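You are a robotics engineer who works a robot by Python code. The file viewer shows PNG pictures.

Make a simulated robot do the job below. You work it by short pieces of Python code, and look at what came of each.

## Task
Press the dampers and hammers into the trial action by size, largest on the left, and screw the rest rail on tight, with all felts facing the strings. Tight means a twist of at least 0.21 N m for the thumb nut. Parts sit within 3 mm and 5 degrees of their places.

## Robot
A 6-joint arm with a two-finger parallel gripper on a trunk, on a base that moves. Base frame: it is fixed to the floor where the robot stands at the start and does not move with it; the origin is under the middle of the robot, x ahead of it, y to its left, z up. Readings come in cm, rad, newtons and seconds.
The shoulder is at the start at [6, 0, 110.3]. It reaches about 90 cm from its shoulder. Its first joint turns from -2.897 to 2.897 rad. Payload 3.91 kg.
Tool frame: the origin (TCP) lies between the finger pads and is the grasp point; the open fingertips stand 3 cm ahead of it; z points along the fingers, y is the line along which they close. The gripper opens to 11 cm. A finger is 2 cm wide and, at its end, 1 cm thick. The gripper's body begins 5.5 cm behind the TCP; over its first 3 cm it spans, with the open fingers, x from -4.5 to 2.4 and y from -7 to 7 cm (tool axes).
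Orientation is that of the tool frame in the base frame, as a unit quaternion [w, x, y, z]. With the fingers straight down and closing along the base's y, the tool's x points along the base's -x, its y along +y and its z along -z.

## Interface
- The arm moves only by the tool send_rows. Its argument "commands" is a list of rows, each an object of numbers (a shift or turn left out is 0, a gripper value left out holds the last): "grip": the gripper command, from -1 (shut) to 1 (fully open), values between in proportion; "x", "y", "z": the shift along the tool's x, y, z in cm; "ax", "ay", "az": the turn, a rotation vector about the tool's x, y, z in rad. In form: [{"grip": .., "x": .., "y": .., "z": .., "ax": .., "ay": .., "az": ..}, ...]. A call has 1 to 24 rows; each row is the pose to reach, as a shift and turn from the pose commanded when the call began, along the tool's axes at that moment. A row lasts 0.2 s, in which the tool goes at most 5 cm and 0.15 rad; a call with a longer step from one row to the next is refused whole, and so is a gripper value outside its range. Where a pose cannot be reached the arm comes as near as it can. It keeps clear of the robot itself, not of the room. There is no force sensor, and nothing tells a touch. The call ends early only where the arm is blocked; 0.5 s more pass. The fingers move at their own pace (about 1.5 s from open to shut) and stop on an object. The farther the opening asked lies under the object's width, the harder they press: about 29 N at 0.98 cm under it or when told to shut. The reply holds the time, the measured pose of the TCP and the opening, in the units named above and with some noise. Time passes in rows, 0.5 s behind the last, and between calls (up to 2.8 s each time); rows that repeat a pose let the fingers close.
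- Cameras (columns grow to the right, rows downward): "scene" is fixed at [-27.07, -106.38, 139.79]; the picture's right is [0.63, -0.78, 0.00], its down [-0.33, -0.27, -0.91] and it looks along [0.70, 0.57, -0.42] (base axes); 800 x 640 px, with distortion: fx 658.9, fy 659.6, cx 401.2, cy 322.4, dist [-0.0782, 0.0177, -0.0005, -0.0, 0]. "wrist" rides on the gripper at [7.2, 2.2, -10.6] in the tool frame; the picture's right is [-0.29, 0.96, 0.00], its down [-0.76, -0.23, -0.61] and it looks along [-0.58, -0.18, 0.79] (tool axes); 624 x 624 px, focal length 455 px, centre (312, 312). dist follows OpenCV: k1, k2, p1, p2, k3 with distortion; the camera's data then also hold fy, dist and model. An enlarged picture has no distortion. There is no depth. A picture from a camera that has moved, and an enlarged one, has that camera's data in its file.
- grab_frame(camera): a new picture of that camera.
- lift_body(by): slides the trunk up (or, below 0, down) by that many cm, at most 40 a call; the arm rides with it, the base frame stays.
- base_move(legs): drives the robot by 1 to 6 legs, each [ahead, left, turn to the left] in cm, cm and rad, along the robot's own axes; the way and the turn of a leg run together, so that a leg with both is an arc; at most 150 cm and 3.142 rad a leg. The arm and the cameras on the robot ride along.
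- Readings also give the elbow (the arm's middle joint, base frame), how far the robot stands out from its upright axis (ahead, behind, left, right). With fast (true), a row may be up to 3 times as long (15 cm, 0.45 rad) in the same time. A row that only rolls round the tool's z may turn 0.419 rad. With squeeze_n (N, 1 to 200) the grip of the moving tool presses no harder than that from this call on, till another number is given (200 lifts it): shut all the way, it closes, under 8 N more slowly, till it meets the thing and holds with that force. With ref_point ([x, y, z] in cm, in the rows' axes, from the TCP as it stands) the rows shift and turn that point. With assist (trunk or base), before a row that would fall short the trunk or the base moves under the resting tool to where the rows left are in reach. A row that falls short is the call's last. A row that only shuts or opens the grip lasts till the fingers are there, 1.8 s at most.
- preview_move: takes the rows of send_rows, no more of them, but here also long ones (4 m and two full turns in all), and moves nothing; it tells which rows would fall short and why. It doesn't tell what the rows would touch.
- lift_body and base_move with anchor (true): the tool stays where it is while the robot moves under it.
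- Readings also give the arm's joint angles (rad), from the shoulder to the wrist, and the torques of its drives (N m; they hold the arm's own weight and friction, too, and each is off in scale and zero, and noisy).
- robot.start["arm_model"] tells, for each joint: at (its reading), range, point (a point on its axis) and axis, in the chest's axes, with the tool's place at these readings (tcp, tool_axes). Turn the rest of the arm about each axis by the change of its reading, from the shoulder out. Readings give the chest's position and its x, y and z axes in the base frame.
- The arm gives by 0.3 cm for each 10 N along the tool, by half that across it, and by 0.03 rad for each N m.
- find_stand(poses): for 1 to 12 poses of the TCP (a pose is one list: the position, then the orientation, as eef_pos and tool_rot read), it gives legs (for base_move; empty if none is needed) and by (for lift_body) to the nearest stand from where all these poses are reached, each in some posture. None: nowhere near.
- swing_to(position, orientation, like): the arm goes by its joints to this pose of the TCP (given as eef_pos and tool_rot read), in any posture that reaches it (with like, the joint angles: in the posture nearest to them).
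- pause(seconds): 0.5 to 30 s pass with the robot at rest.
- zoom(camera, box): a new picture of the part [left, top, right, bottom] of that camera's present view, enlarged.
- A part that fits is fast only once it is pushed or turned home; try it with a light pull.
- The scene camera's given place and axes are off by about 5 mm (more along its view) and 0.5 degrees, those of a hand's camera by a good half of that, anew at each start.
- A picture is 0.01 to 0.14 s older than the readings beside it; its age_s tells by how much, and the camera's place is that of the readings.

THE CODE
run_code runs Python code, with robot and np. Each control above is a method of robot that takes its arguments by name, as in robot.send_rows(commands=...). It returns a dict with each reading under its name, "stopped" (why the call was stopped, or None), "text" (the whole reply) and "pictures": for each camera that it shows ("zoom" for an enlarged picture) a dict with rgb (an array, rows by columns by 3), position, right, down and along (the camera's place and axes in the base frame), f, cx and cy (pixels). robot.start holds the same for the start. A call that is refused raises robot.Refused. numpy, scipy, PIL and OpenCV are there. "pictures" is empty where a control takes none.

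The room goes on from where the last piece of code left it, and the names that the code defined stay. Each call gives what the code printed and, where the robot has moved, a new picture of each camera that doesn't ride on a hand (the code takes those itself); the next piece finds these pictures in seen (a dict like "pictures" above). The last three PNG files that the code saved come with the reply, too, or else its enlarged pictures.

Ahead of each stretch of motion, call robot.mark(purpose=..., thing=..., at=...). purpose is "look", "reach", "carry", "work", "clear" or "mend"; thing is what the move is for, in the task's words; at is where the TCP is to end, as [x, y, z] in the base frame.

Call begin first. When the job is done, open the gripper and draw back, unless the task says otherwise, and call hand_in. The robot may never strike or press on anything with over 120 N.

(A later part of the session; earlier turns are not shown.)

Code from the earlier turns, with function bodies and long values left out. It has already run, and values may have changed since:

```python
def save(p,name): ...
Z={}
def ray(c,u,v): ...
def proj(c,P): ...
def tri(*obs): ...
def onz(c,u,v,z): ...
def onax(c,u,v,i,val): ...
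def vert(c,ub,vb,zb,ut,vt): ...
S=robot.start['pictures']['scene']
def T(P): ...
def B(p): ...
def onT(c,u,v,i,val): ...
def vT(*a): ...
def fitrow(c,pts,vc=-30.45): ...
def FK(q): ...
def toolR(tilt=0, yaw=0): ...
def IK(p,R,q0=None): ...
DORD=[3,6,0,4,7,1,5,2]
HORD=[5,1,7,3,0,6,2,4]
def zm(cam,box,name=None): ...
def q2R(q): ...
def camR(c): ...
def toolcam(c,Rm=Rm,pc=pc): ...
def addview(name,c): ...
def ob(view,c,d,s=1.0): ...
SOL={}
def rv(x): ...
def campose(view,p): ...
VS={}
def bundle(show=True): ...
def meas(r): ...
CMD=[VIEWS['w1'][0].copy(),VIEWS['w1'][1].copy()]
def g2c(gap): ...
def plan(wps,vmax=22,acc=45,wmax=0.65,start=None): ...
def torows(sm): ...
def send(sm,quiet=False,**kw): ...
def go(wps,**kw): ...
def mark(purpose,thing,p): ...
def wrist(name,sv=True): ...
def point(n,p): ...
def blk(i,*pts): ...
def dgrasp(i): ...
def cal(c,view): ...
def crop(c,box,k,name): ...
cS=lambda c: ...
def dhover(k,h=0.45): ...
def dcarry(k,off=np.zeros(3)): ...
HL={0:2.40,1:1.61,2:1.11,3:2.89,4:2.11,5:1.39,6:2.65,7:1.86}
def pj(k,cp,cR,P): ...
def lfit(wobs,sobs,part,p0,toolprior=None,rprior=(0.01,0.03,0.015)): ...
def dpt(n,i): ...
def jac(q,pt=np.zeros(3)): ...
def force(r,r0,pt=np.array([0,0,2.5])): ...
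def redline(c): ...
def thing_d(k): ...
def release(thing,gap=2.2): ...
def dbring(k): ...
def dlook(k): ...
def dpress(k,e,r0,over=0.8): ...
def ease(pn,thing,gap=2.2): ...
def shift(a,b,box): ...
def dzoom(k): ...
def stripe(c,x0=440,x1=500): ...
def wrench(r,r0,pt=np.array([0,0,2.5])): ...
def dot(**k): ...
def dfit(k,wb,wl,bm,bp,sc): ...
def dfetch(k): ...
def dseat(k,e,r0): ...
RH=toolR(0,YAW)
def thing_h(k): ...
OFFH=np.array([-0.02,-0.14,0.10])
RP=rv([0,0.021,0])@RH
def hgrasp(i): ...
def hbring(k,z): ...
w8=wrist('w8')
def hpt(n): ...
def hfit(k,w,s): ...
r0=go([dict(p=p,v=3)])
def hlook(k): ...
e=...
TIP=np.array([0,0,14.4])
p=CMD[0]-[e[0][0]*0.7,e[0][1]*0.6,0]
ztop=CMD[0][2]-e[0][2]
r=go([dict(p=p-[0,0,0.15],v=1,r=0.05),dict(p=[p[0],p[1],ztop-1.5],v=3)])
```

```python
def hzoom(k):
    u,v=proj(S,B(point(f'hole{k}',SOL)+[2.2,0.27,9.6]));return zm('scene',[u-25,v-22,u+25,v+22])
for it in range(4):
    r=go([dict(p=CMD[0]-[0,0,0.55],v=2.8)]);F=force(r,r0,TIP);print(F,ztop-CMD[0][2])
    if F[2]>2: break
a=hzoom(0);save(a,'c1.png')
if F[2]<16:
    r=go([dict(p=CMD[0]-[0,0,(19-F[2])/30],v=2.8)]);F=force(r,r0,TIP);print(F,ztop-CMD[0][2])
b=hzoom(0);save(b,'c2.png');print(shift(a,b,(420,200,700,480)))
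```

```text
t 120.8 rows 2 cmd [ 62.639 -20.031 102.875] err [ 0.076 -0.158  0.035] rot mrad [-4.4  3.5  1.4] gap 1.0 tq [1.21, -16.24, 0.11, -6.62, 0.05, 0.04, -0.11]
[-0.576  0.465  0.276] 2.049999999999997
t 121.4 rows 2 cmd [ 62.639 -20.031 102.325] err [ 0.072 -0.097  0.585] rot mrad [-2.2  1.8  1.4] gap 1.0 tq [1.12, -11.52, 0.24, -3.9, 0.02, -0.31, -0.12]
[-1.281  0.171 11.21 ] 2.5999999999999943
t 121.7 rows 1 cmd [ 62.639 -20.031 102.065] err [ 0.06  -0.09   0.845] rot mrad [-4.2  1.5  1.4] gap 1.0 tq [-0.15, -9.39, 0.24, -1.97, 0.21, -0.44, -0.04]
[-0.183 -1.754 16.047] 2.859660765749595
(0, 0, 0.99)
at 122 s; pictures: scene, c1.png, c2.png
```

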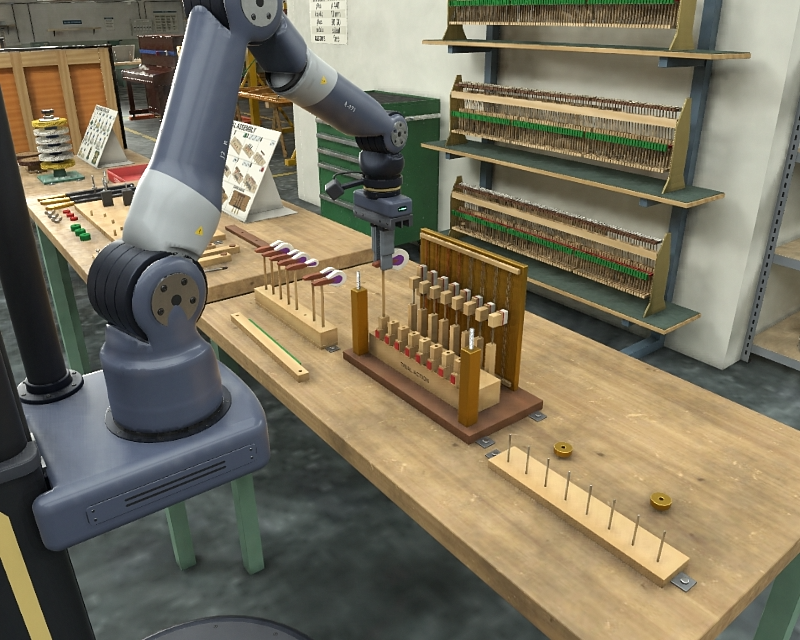

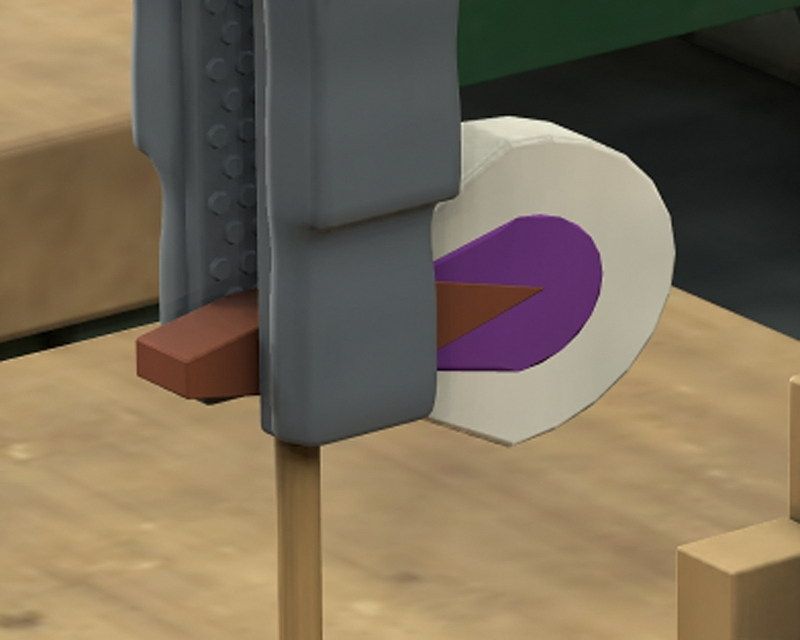

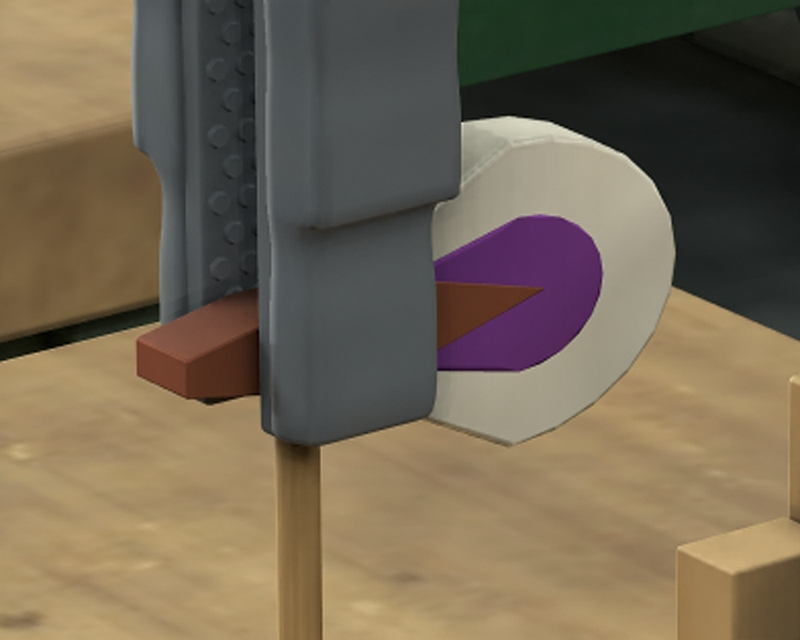

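```python
r=go([dict(p=[CMD[0][0],CMD[0][1],103.02],v=3)]);F=force(r,r0,TIP);c=hzoom(0);sh=shift(b,c,(440,200,700,480));print(F,sh)
assert F[2]<-0.8 and abs(sh[1])<4
HH=CMD[0]-(point('hole0',SOL)-OFFH);HH[2]=0;HH[1]-=0.03;print(HH)
def hrelease(k):
    mark('clear',thing_h(k),CMD[0]+[0,0,4])
    send([[CMD[0]-[0,0,0.08],CMD[1],2.0]],quiet=True)
def hfetch(k):
    g=hgrasp(HORD[k]);c=CMD[0].copy()
    mark('reach',thing_h(k),g)
    sm=plan([dict(p=c+[0,0,4.4],r=1.8,v=15),dict(p=[60.6,-14.5,107],r=4),dict(p=g+[0.1,0,6.5],R=RP,r=2.5),dict(p=g,v=9)])
    r=send(sm+[[g,RP,0.0]])
    assert 0.85<r['finger_gap']<1.15
def hbring(k,z=105.45):
    g=CMD[0].copy();h=point(f'hole{k}',SOL)-OFFH+HH;h[2]=z
    mark('carry',thing_h(k),h-[0,0,2.6])
    sm=plan([dict(p=g+[0.1,0,5.2],r=1.4,v=12),dict(p=[54.6,g[1]-0.3,g[2]+8],r=1.5,v=16),dict(p=[54.6,h[1]+1.0,z+1.8],R=RH,r=3.5),dict(p=h+[0,0,1.5],r=1.2,v=14),dict(p=h,v=6)])
    r=send(sm);hlook(k);return r
hrelease(0)
hfetch(1)
r0=hbring(1)
```

```text
t 122.4 rows 2 cmd [ 62.639 -20.031 103.02 ] err [ 0.06 -0.09 -0.11] rot mrad [-4.2  1.5  1.4] gap 1.0 tq [-0.2, -19.98, 0.2, -7.35, 0.08, 0.42, 0.01]
[ 2.374 -1.026 -8.654] (-1, 0, 1.0)
[0.063 0.037 0.   ]
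t 127.3 rows 17 cmd [59.128 16.962 95.29 ] err [ 0.055 -0.01   0.06 ] rot mrad [-6.7  2.4  3.4] gap 0.96 tq [0.81, -25.49, 0.03, -7.21, 0.02, -0.05, -0.08]
t 131.4 rows 18 cmd [ 62.62  -23.061 105.45 ] err [ 0.111 -0.17   0.   ] rot mrad [-4.4  3.5  1.4] gap 0.96 tq [0.56, -16.45, 0.0, -6.25, 0.0, -0.04, -0.04]
at 131 s; pictures: scene, wa.png, ga.png
```

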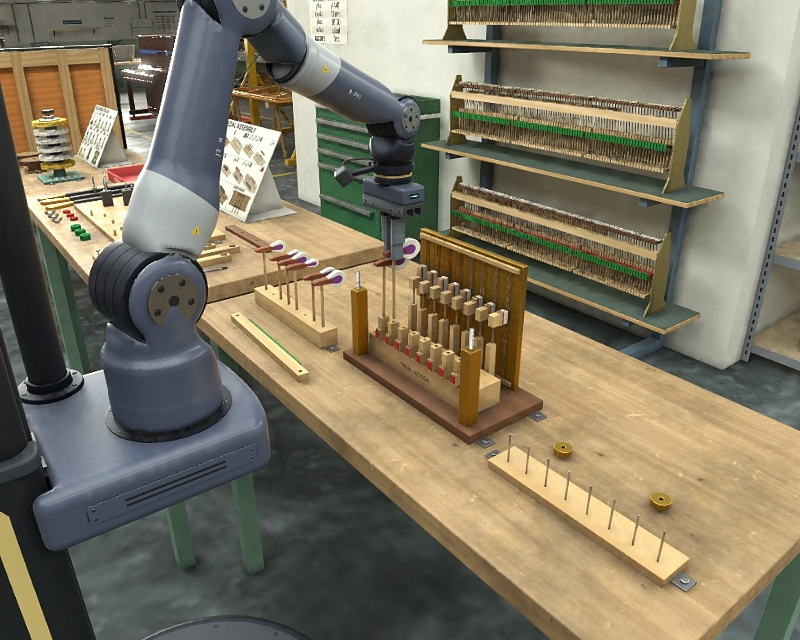

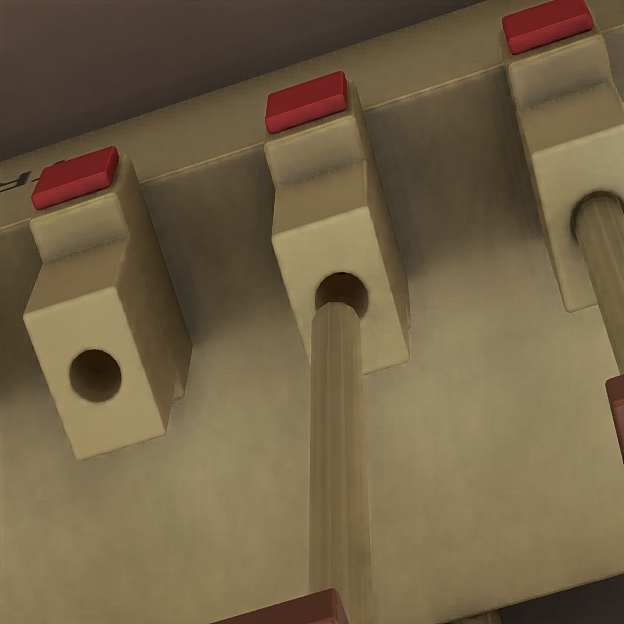

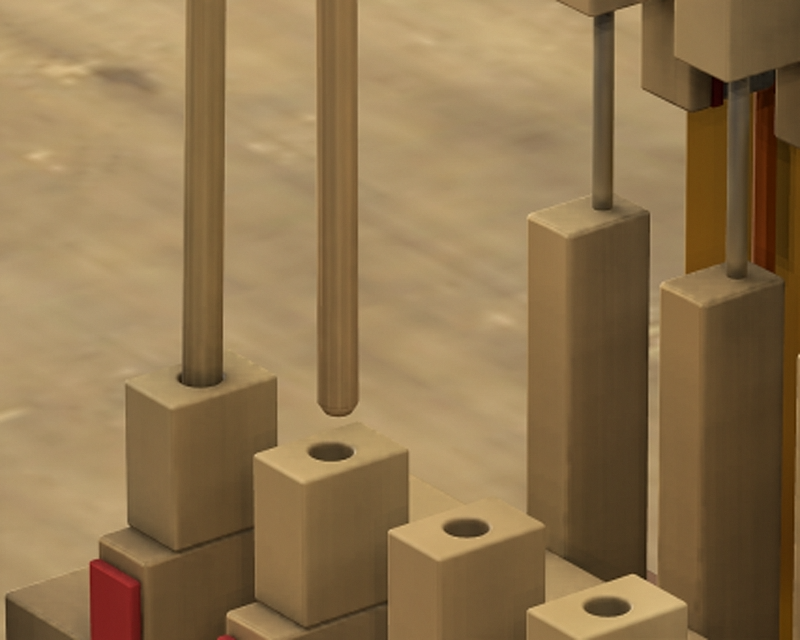

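```python
c=hzoom(0);save(c,'c1.png')
zm('wrist',[330,60,570,300],'wb')
zm('scene',[360,235,440,335],'gb')
```

```text
at 131 s; pictures: c1.png, wb.png, gb.png
```

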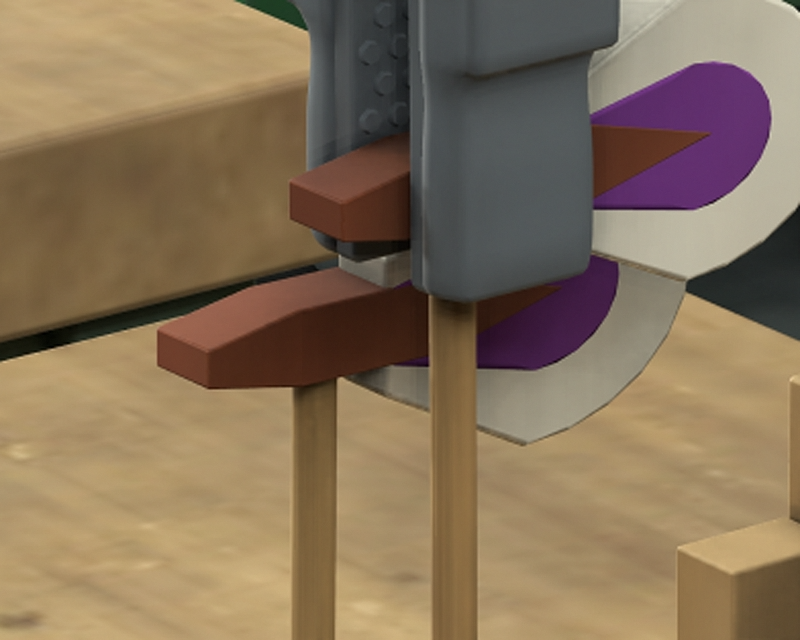

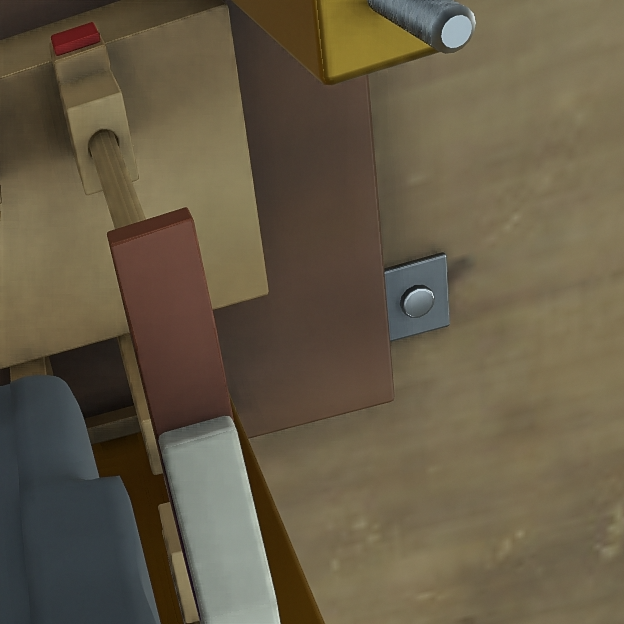

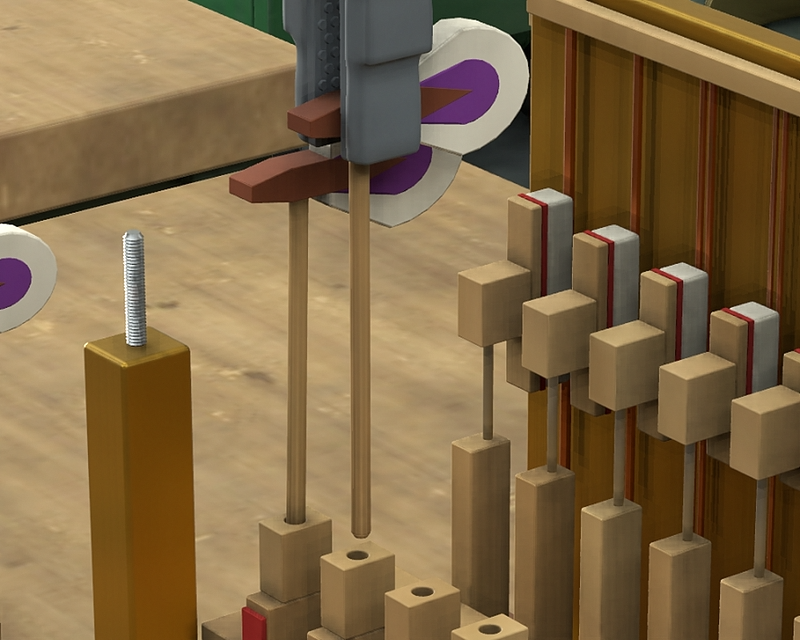

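```python
def dlean(k):
    o=point(f'wt{k}',SOL);L=HL[DORD[k]]
    u,v=proj(S,B(o+[0.5+1.5,0.27-0.6,-0.6-0.55]));c=zm('scene',[u-25,v-22,u+25,v+22]);cc=cS(c)
    im=c['rgb'].astype(float);red=np.clip((im[...,0]+1)/(im[...,1]+1)-2.0,0,1)*(im[...,2]>0.75*im[...,1])
    zs=np.linspace(-L+0.25,L-0.25,60);pts=[]
    for z in zs:
        x,y=proj(cc,o+[1.55,-0.6,-0.55+z]);y=int(round(y));x0=int(x)-22
        w=red[y,x0:x0+44]
        if w.sum()>7: pts.append(onax(cc,x0+(w*np.arange(44)).sum()/w.sum(),y,1,o[1]-0.6)-o)
    pts=np.array(pts);a=np.polyfit(pts[:,2],pts[:,0],1)
    return len(pts),round(a[0],4),round(np.polyval(a,-0.55),3),round(np.std(np.polyval(a,pts[:,2])-pts[:,0]),4)
for k in range(8): print(k,dlean(k))
zm('scene',[405,255,515,340],'c1')
```

```text
0 (28, np.float64(-0.003), np.float64(1.584), np.float64(0.0064))
1 (29, np.float64(-0.003), np.float64(1.583), np.float64(0.0052))
2 (29, np.float64(-0.0034), np.float64(1.589), np.float64(0.0056))
3 (30, np.float64(-0.0025), np.float64(1.58), np.float64(0.0048))
4 (31, np.float64(0.0015), np.float64(1.583), np.float64(0.0054))
5 (32, np.float64(-0.0014), np.float64(1.584), np.float64(0.0064))
6 (33, np.float64(-0.0026), np.float64(1.583), np.float64(0.0034))
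7 (60, np.float64(-0.0017), np.float64(1.586), np.float64(0.0034))
at 131 s; pictures: c1.png
```

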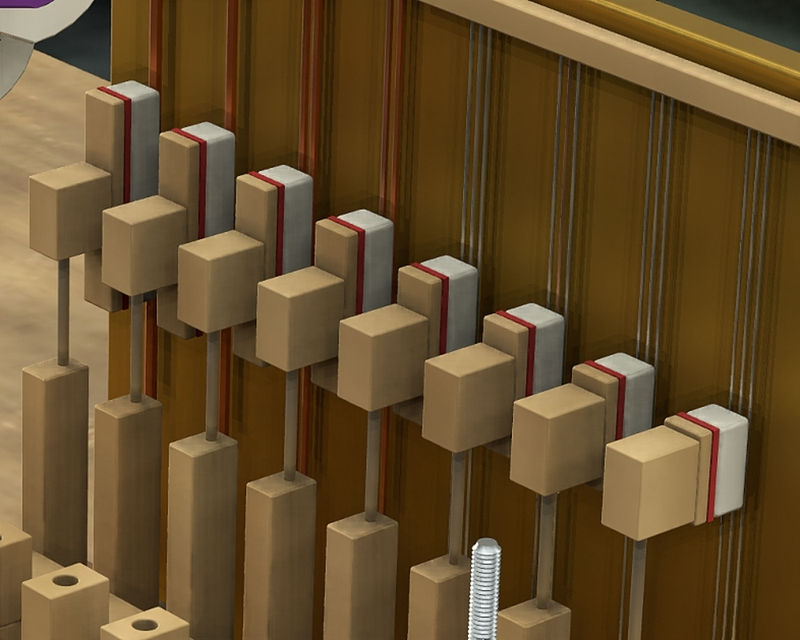

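```python
def hinsert(k,e,r0):
    d=e[0];assert np.abs(d[:2]).max()<0.3 and d[2]>0.25
    p=CMD[0]-[d[0],d[1]*0.75,0];seat=CMD[0][2]-d[2]-2.05
    mark('work',thing_h(k),[p[0],p[1],seat])
    r=go([dict(p=p-[0,0,max(d[2]-0.3,0.05)],v=1.3,r=0.05),dict(p=[p[0],p[1],seat-0.8],v=3.2)]);F=force(r,r0,TIP);print('press F',F,'seat',seat)
    assert 10<F[2]<29
    return np.array([p[0],p[1],seat-0.05])
def hease(k,pn):
    a=hzoom(k)
    mark('clear',thing_h(k),pn+[0,0,4])
    send([[(CMD[0]+pn)/2,CMD[1],None],[pn,CMD[1],None],[pn,CMD[1],2.0]])
    b=hzoom(k);sh=shift(a,b,(440,200,700,480));print('head shift after release',sh);save(a,'c1.png');save(b,'c2.png');return sh
e=hfit(1,{'hole1':(342,298),'hole2':(95.5,375),'.e':(336.5,326),'|.m':(339.5,570)},{'hole1':(331,452),'hole2':(466,528),'.e':(338.5,404),'|.m':(336.5,30)})
pn=hinsert(1,e,r0)
zm('wrist',[245,70,375,200],'wa')
hease(1,pn)
```

```text
res [0.1, -0.2, -0.4, 0.3, 0.0, -0.1, -0.0, 0.0, -0.4, -0.2, 0.1, -0.3, 0.1, -0.0, -0.0, 0.0]
tool-cmd [-0.052 -0.239  0.051] [-2.8  0.5  0.3] part-target [ 0.071 -0.09   0.719] +- [0.02  0.02  0.028] rot [-0. -0.  0.] in tool [-0.048  0.013 14.322]
t 132.9 rows 7 cmd [ 62.549 -22.993 101.881] err [ 0.056 -0.185  0.889] rot mrad [0.  0.  1.4] gap 0.96 tq [1.1, -6.86, 0.39, -1.52, -0.01, -0.42, -0.15]
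press F [-2.14   0.442 22.224] seat 102.6812738078139
t 133.8 rows 3 cmd [ 62.549 -22.993 102.631] err [ 0.022 -0.173 -0.001] rot mrad [-0.2  2.   1.4] gap 2.0 tq [0.55, -15.77, 0.22, -6.39, -0.08, 0.07, -0.06]
head shift after release (1, 1, 0.92)
at 134 s; pictures: scene, wa.png, c1.png, c2.png
```

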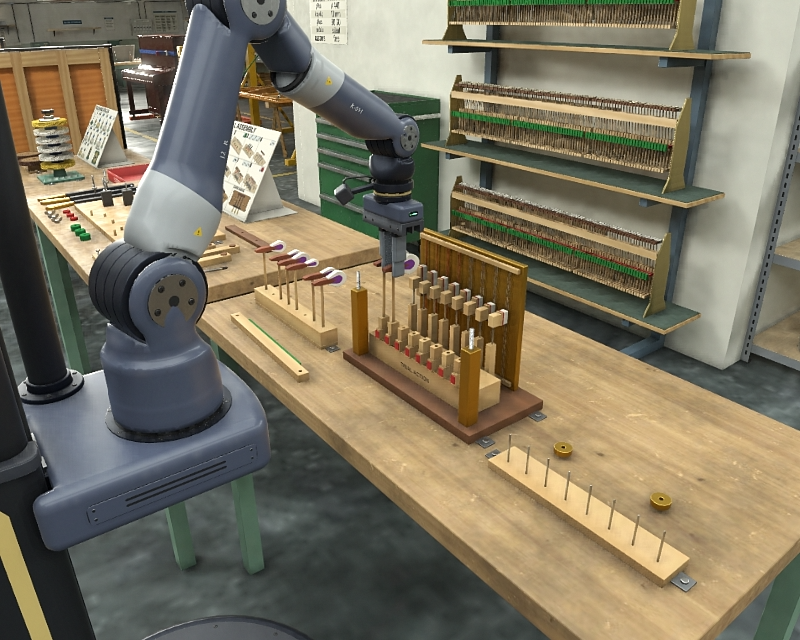

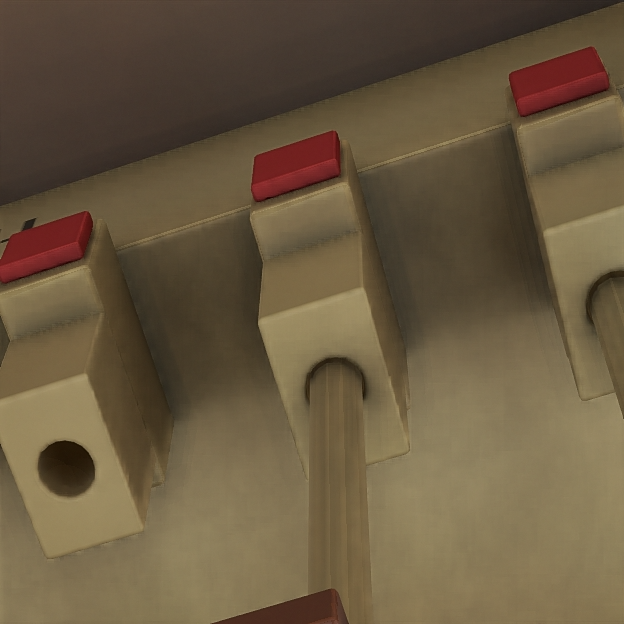

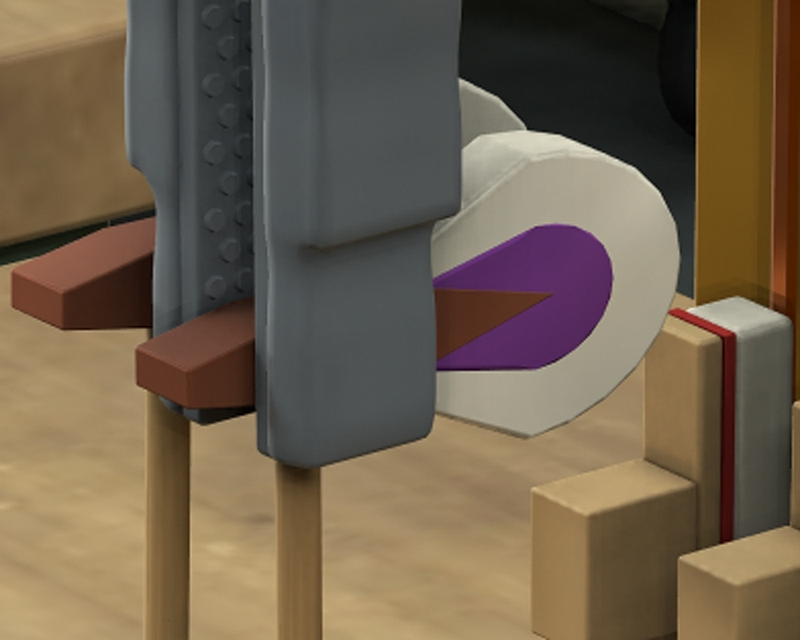

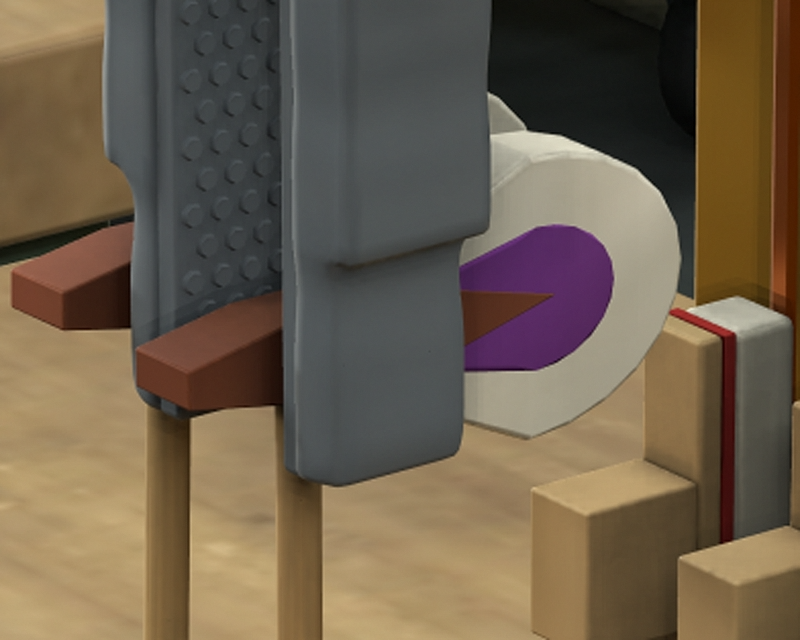

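```python
n0=np.array([62.575,-19.995,102.75]);g=n0+[0.30,0,0];c=CMD[0].copy()
mark('mend',thing_h(0),g)
r=send(plan([dict(p=c+[0,0,3.6],r=0.7,v=10),dict(p=g+[0.07,0,3.5],R=RP,r=0.7,v=8),dict(p=g,v=6)])+[[g,RP,0.0]])
assert 0.85<r['finger_gap']<1.15
r0=go([dict(p=n0+[0,0,1.0],R=RH,v=3)])
r=go([dict(p=n0-[0,0,0.8],v=3.2)]);print(force(r,r0,TIP))
zm('wrist',[245,70,375,200],'wa')
hease(0,n0-[0,0,0.05])
```

```text
t 136.4 rows 9 cmd [ 62.875 -19.995 102.75 ] err [-0.062 -0.212  0.01 ] rot mrad [-0.3 -0.9  3.3] gap 0.98 tq [0.81, -18.63, 0.31, -7.29, -0.06, -0.4, -0.03]
t 137.3 rows 3 cmd [ 62.575 -19.995 103.75 ] err [ 0.09  -0.114  0.03 ] rot mrad [-0.7  6.   1.4] gap 0.98 tq [1.11, -17.18, 0.44, -6.21, 0.0, -0.16, -0.11]
t 138.4 rows 4 cmd [ 62.575 -19.995 101.95 ] err [ 0.012 -0.174  0.81 ] rot mrad [ 3.5  4.4 -0.6] gap 0.98 tq [0.99, -8.61, 0.33, -2.2, -0.15, -0.7, -0.06]
[-2.222 -0.624 19.833]
t 139.3 rows 3 cmd [ 62.575 -19.995 102.7  ] err [ 0.037 -0.188  0.1  ] rot mrad [ 3.5  4.4 -0.6] gap 2.0 tq [0.68, -16.39, 0.23, -6.54, -0.06, 0.06, -0.07]
head shift after release (0, 0, 0.99)
at 139 s; pictures: scene, wa.png, c1.png, c2.png
```

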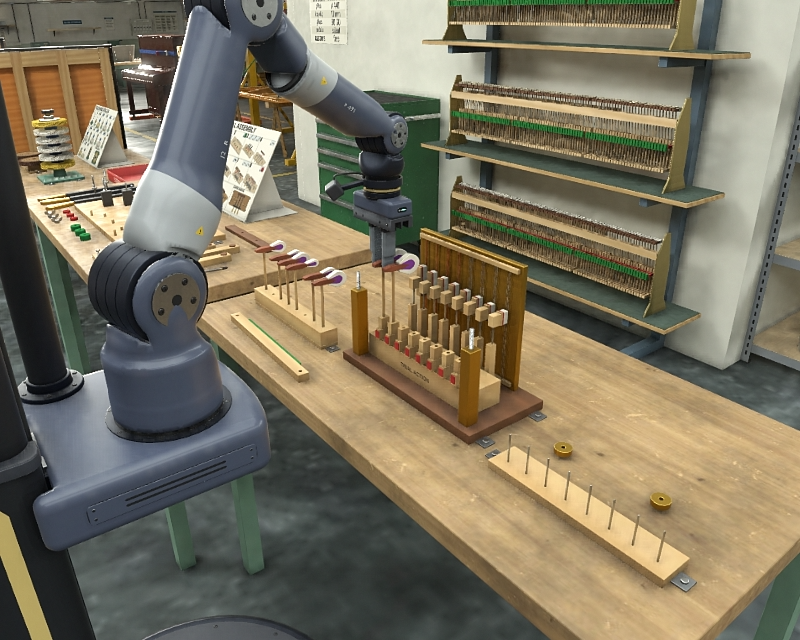

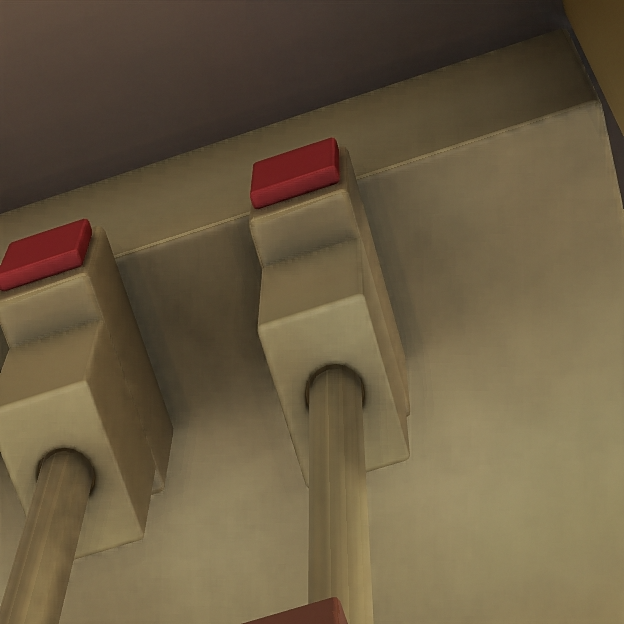

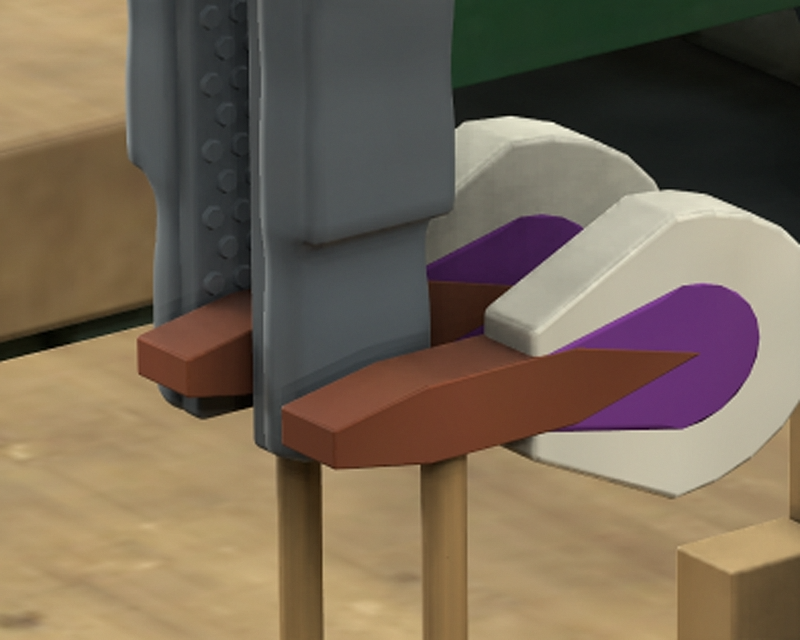

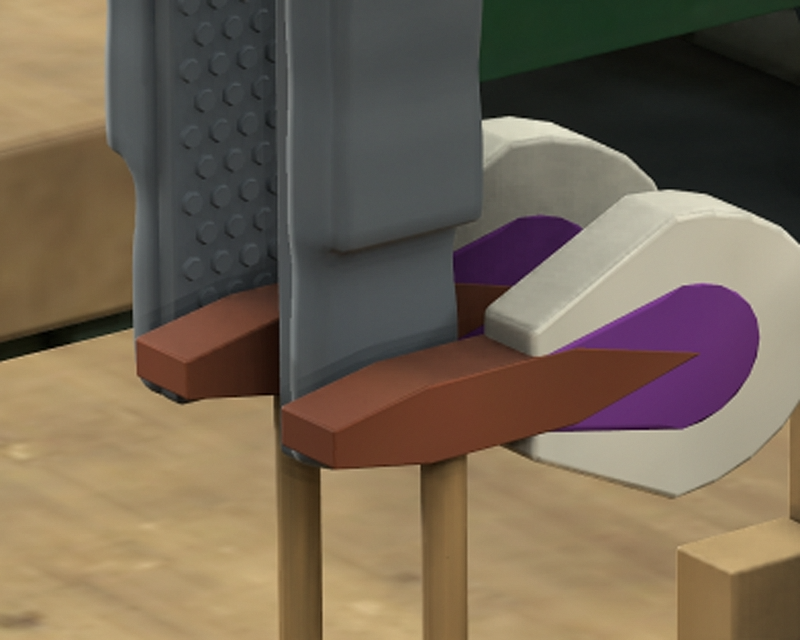

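```python
HH=np.array([0.01,0.11,0])
def hlook(k):
    zm('scene',[365,235,485,335],'gb')
    zm('wrist',[245,70,375,200],'wa')
    u,v=proj(S,B(point(f'hole{k}',SOL)+[0.5,0.27,-0.6]))
    zm('scene',[u-22,v-34,u+33,v+14],'ga')
hfetch(2)
r0=hbring(2,105.3)
```

```text
t 142.4 rows 12 cmd [58.997 -4.654 95.29 ] err [-0.063 -0.07  -0.05 ] rot mrad [1.5 1.3 1.3] gap 0.95 tq [0.77, -19.27, 0.13, -5.6, 0.03, 0.01, -0.12]
t 145.8 rows 14 cmd [ 62.548 -25.988 105.3  ] err [ 0.04  -0.179  0.13 ] rot mrad [1.5 4.2 3.3] gap 0.95 tq [0.79, -15.73, 0.02, -6.36, 0.04, -0.05, -0.09]
at 146 s; pictures: scene, gb.png, wa.png, ga.png
```

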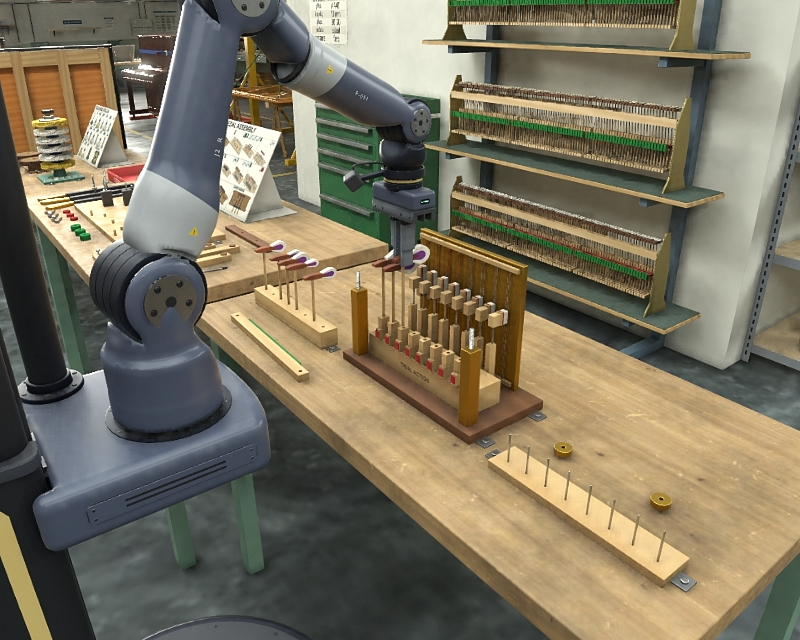

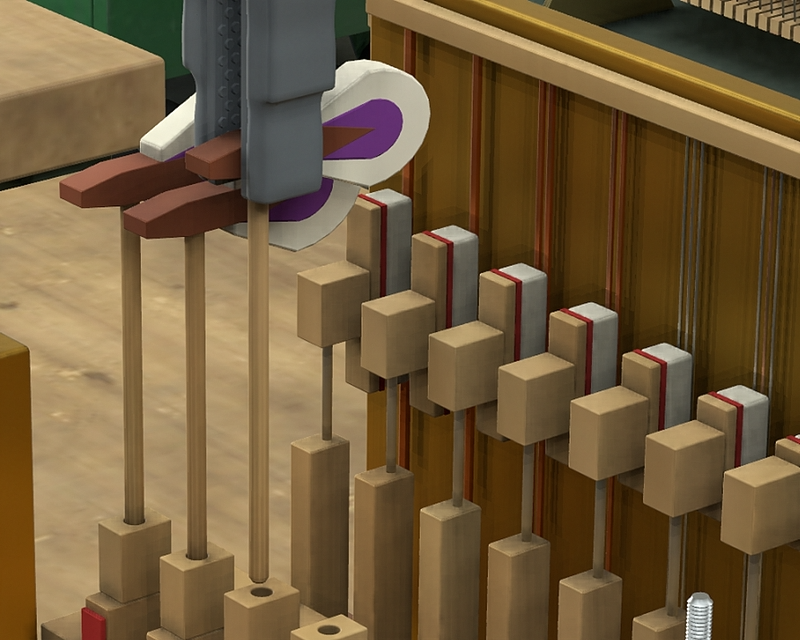

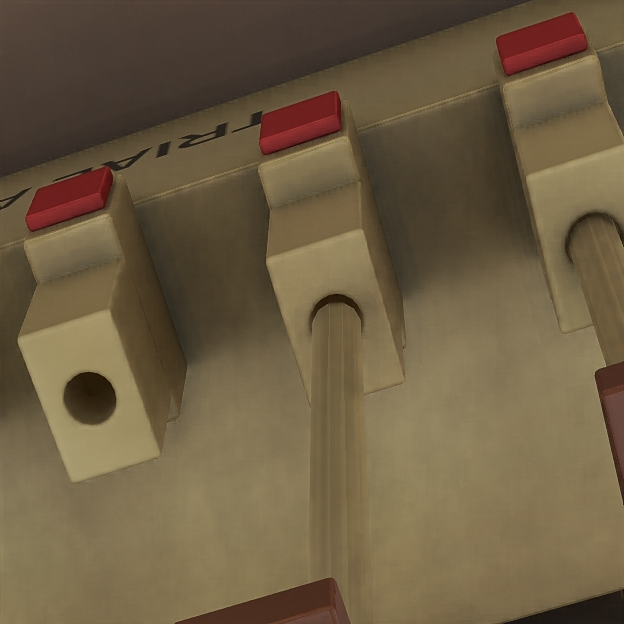

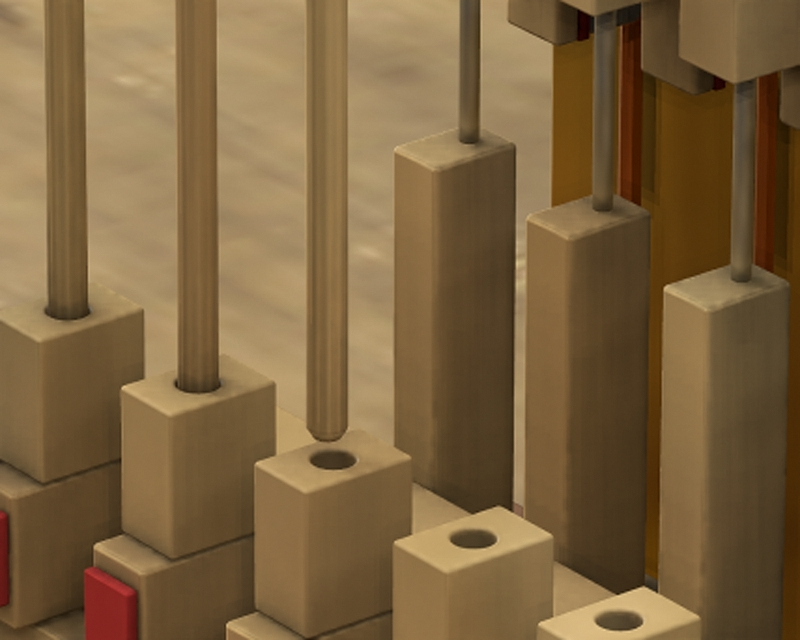

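```python
def hstep(k,w,s):
    global r0
    e=hfit(k,w,s);pn=hinsert(k,e,r0);sh=hease(k,pn)
    assert abs(sh[0])<=4 and abs(sh[1])<=4
    if k<7:
        hfetch(k+1);r0=hbring(k+1,105.35)
hstep(2,{'hole2':(335.5,320),'hole3':(90,398),'.e':(337,328),'|.m':(340,560)},{'hole2':(332.5,459),'hole3':(472.5,538),'.e':(327.5,428),'|.m':(326.5,30)})
```

```text
res [0.5, 0.4, -0.8, -0.2, 0.1, -0.3, 0.0, 0.0, -0.3, 0.3, 0.0, -0.2, 0.3, -0.1, -0.1, 0.0]
tool-cmd [-0.157 -0.195  0.042] [-2.2  1.6 -0.9] part-target [-0.053  0.028  0.462] +- [0.02  0.02  0.028] rot [-1. -4.  0.] in tool [-0.097  0.005 14.42 ]
t 147.2 rows 6 cmd [ 62.601 -26.009 101.988] err [-0.042 -0.124  0.882] rot mrad [3.7 2.4 3.3] gap 0.95 tq [0.16, -7.03, -0.02, -2.51, 0.03, -0.83, -0.04]
press F [-2.868 -1.331 20.969] seat 102.78806496363121
t 148.1 rows 3 cmd [ 62.601 -26.009 102.738] err [-0.046 -0.362  0.112] rot mrad [3.7 2.4 3.3] gap 1.96 tq [0.53, -15.69, 0.17, -6.47, -0.08, 0.03, -0.01]
head shift after release (0, 0, 0.91)
t 152.0 rows 16 cmd [59.084  9.757 95.29 ] err [ 0.079 -0.207 -0.07 ] rot mrad [-2.3 -1.1  1.4] gap 0.95 tq [0.81, -22.66, 0.15, -6.73, 0.04, -0.02, -0.09]
t 156.1 rows 18 cmd [ 62.529 -28.988 105.35 ] err [-0.017 -0.181  0.06 ] rot mrad [-4.7  5.5  1.4] gap 0.95 tq [0.74, -16.02, 0.09, -6.41, 0.0, -0.04, -0.06]
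at 156 s; pictures: scene, gb.png, wa.png, ga.png
```

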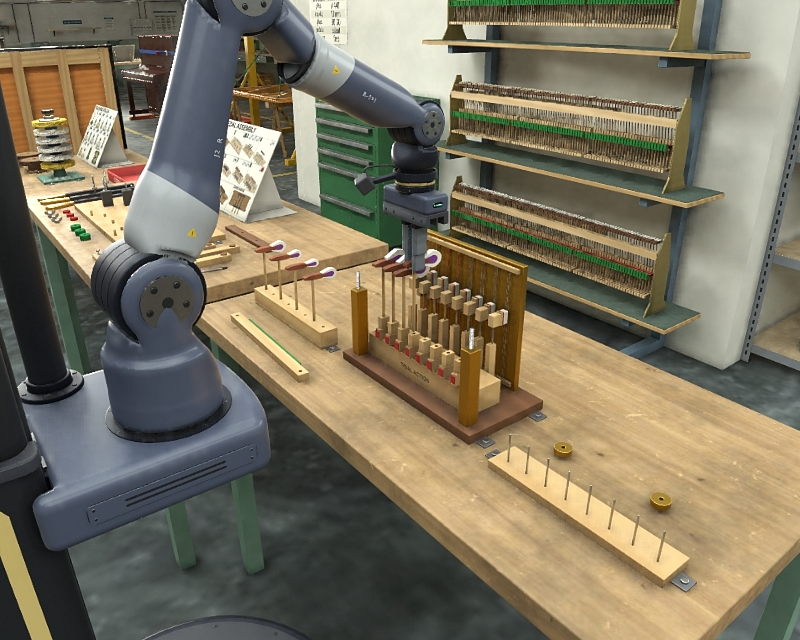

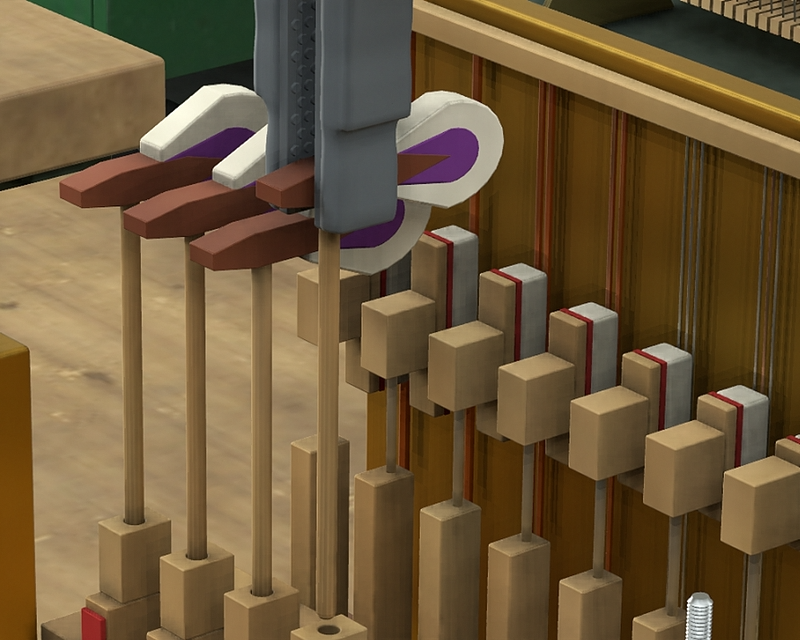

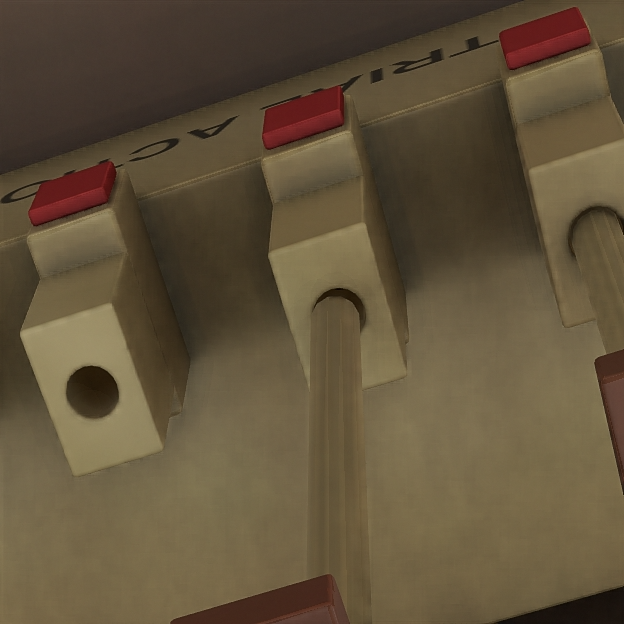

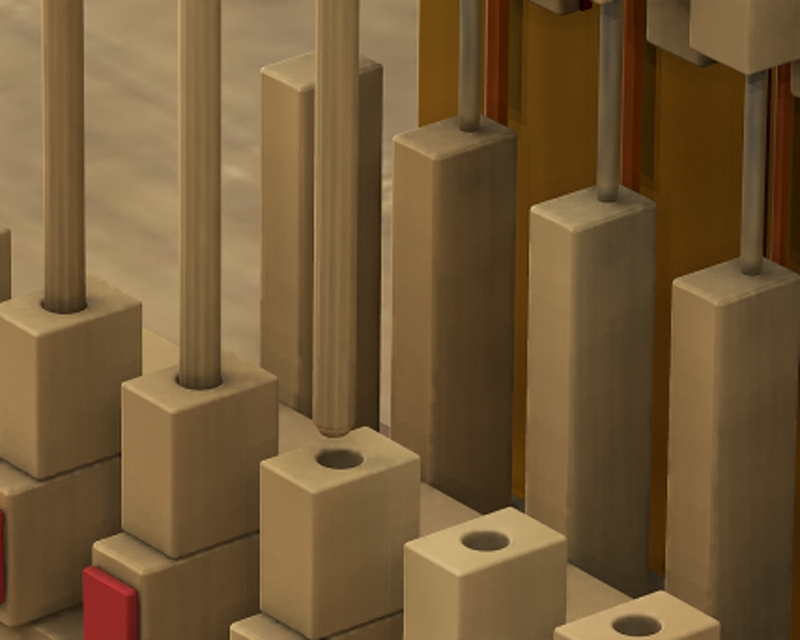

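```python
HH=np.array([0.06,0.11,0])
hstep(3,{'hole3':(340,314),'hole4':(92.5,391.5),'.e':(335.5,320),'|.m':(338.5,560)},{'hole3':(340,458.5),'hole4':(485,540.5),'.e':(333.5,424),'|.m':(337,30)})
```

```text
res [-0.3, 0.2, -0.1, 0.1, 0.1, -0.3, -0.0, 0.0, -0.6, 0.1, 0.2, -0.2, 0.4, -0.1, -0.0, 0.0]
tool-cmd [-0.113 -0.248 -0.003] [-2.7  1.1  0. ] part-target [-0.11  -0.017  0.537] +- [0.02  0.019 0.028] rot [-1. -0.  0.] in tool [ 0.012  0.02  14.35 ]
t 157.7 rows 7 cmd [ 62.638 -28.975 101.963] err [ 0.04  -0.205  0.827] rot mrad [ 0.2 -2.   1.4] gap 0.95 tq [0.76, -8.44, 0.21, -1.72, -0.01, -0.64, -0.1]
press F [-0.951 -0.016 18.14 ] seat 102.76293586499474
t 158.6 rows 3 cmd [ 62.638 -28.975 102.713] err [ 0.091 -0.244  0.077] rot mrad [ 0.2 -2.   1.4] gap 1.97 tq [0.67, -15.52, 0.25, -6.52, -0.05, 0.1, -0.02]
head shift after release (0, 0, 0.92)
t 163.2 rows 19 cmd [59.15  20.565 95.29 ] err [-0.164 -0.122  0.03 ] rot mrad [ 1.4  1.3 -0.9] gap 0.97 tq [1.21, -25.79, 0.13, -7.5, 0.12, 0.03, -0.13]
t 168.3 rows 21 cmd [ 62.559 -31.987 105.35 ] err [ 0.007 -0.255  0.09 ] rot mrad [-0.5  4.   1.4] gap 0.97 tq [0.38, -15.48, 0.15, -6.76, -0.03, 0.0, -0.03]
at 168 s; pictures: scene, gb.png, wa.png, ga.png
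```

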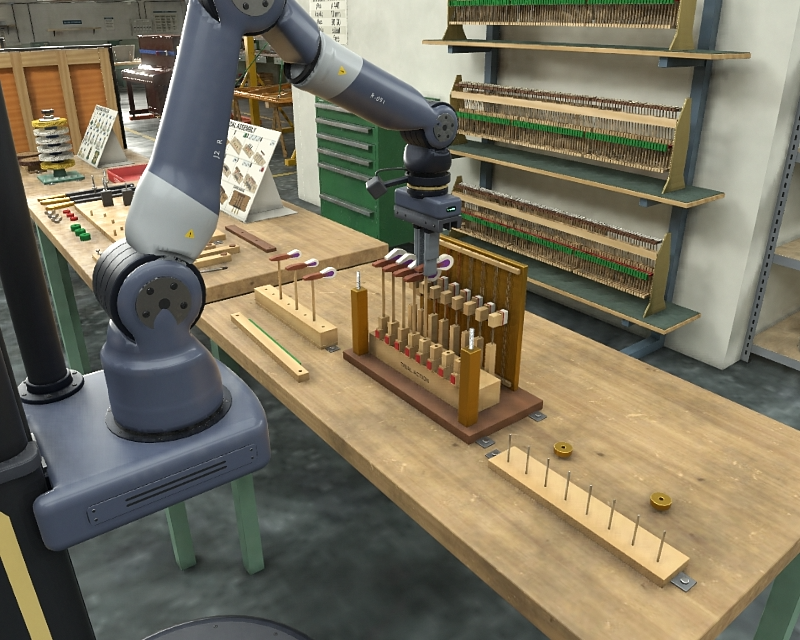

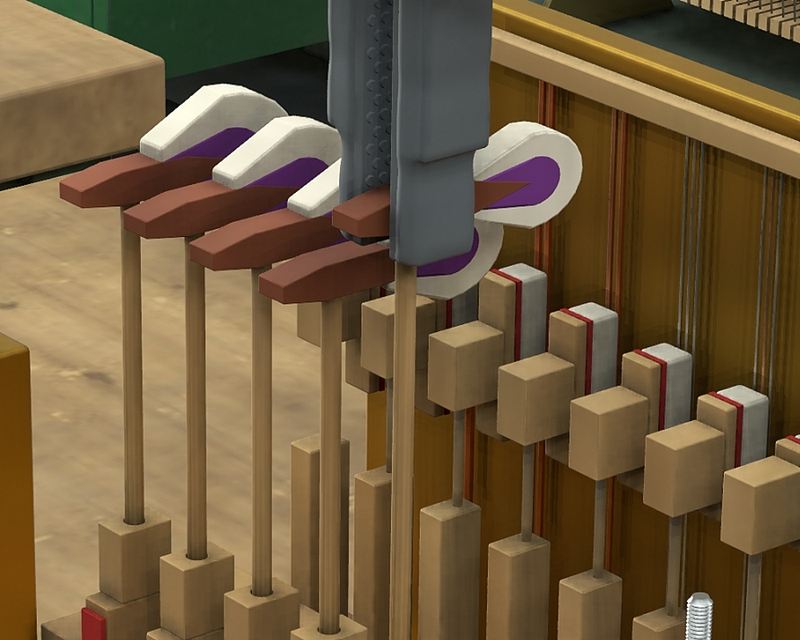

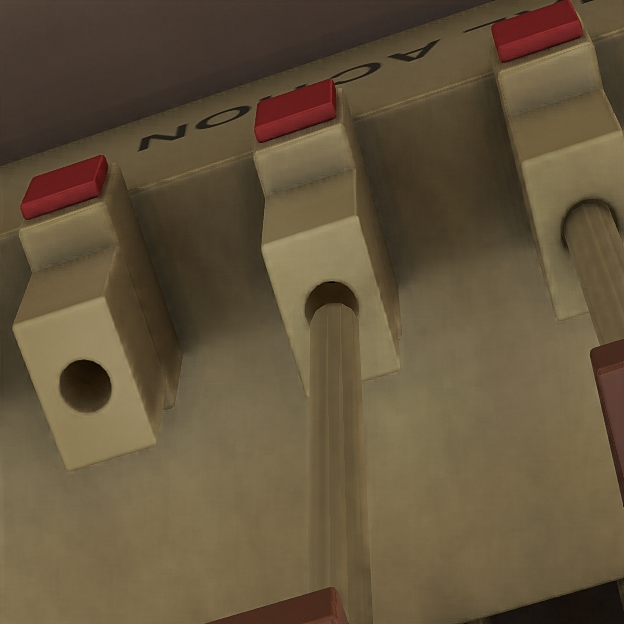

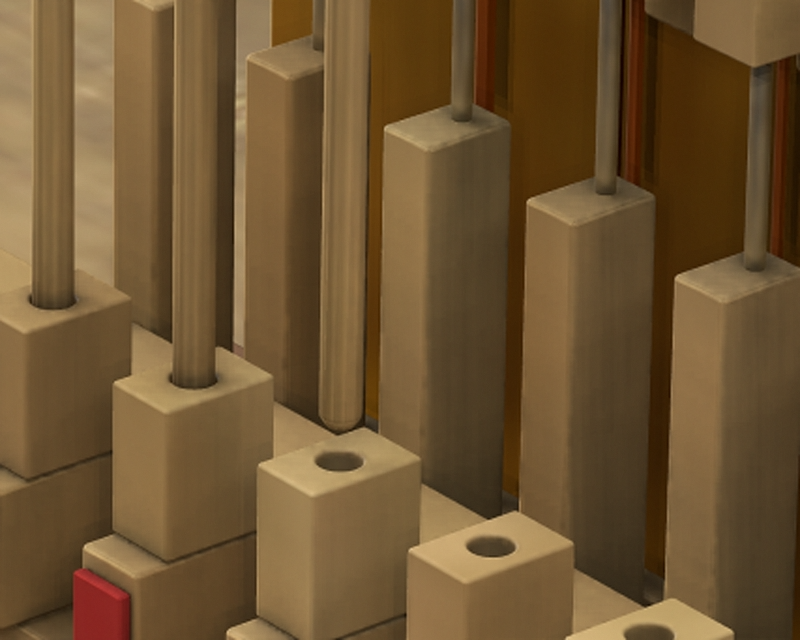

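```python
hstep(4,{'hole4':(332,307),'hole5':(85.5,385.5),'.e':(334.5,327.5),'|.m':(339,570)},{'hole4':(339,461),'hole5':(491,546.5),'.e':(341,417),'|.m':(347,30)})
```

```text
res [0.2, 0.5, -0.5, -0.2, 0.1, -0.3, -0.0, 0.0, -0.2, 0.0, -0.3, -0.4, 0.3, -0.1, -0.0, 0.0]
tool-cmd [-0.082 -0.195  0.033] [-2.   0.7 -0.7] part-target [0.041 0.014 0.605] +- [0.02  0.019 0.028] rot [-2. -0.  0.] in tool [-0.054 -0.012 14.317]
t 169.9 rows 7 cmd [ 62.518 -31.998 101.895] err [-0.047 -0.236  0.905] rot mrad [ 2.2 -1.8  1.4] gap 0.97 tq [0.37, -7.09, 0.27, -0.92, 0.1, -0.31, -0.04]
press F [ 0.225 -0.189 19.62 ] seat 102.69501555722539
t 170.8 rows 3 cmd [ 62.518 -31.998 102.645] err [ 0.034 -0.104  0.055] rot mrad [ 2.2 -1.8  1.4] gap 1.97 tq [0.84, -15.42, 0.21, -6.3, -0.09, 0.07, -0.05]
head shift after release (2, 1, 0.92)
t 175.3 rows 15 cmd [59.019 -1.052 95.29 ] err [-0.031 -0.069  0.08 ] rot mrad [ 1.9 -2.7  1.3] gap 0.96 tq [1.51, -20.72, 0.3, -5.6, -0.15, 0.0, -0.08]
t 179.8 rows 17 cmd [ 62.54  -34.987 105.35 ] err [ 0.062 -0.168 -0.02 ] rot mrad [0.  0.  1.4] gap 0.96 tq [0.49, -15.32, 0.29, -6.41, -0.07, -0.06, -0.06]
at 180 s; pictures: scene, gb.png, wa.png, ga.png
```

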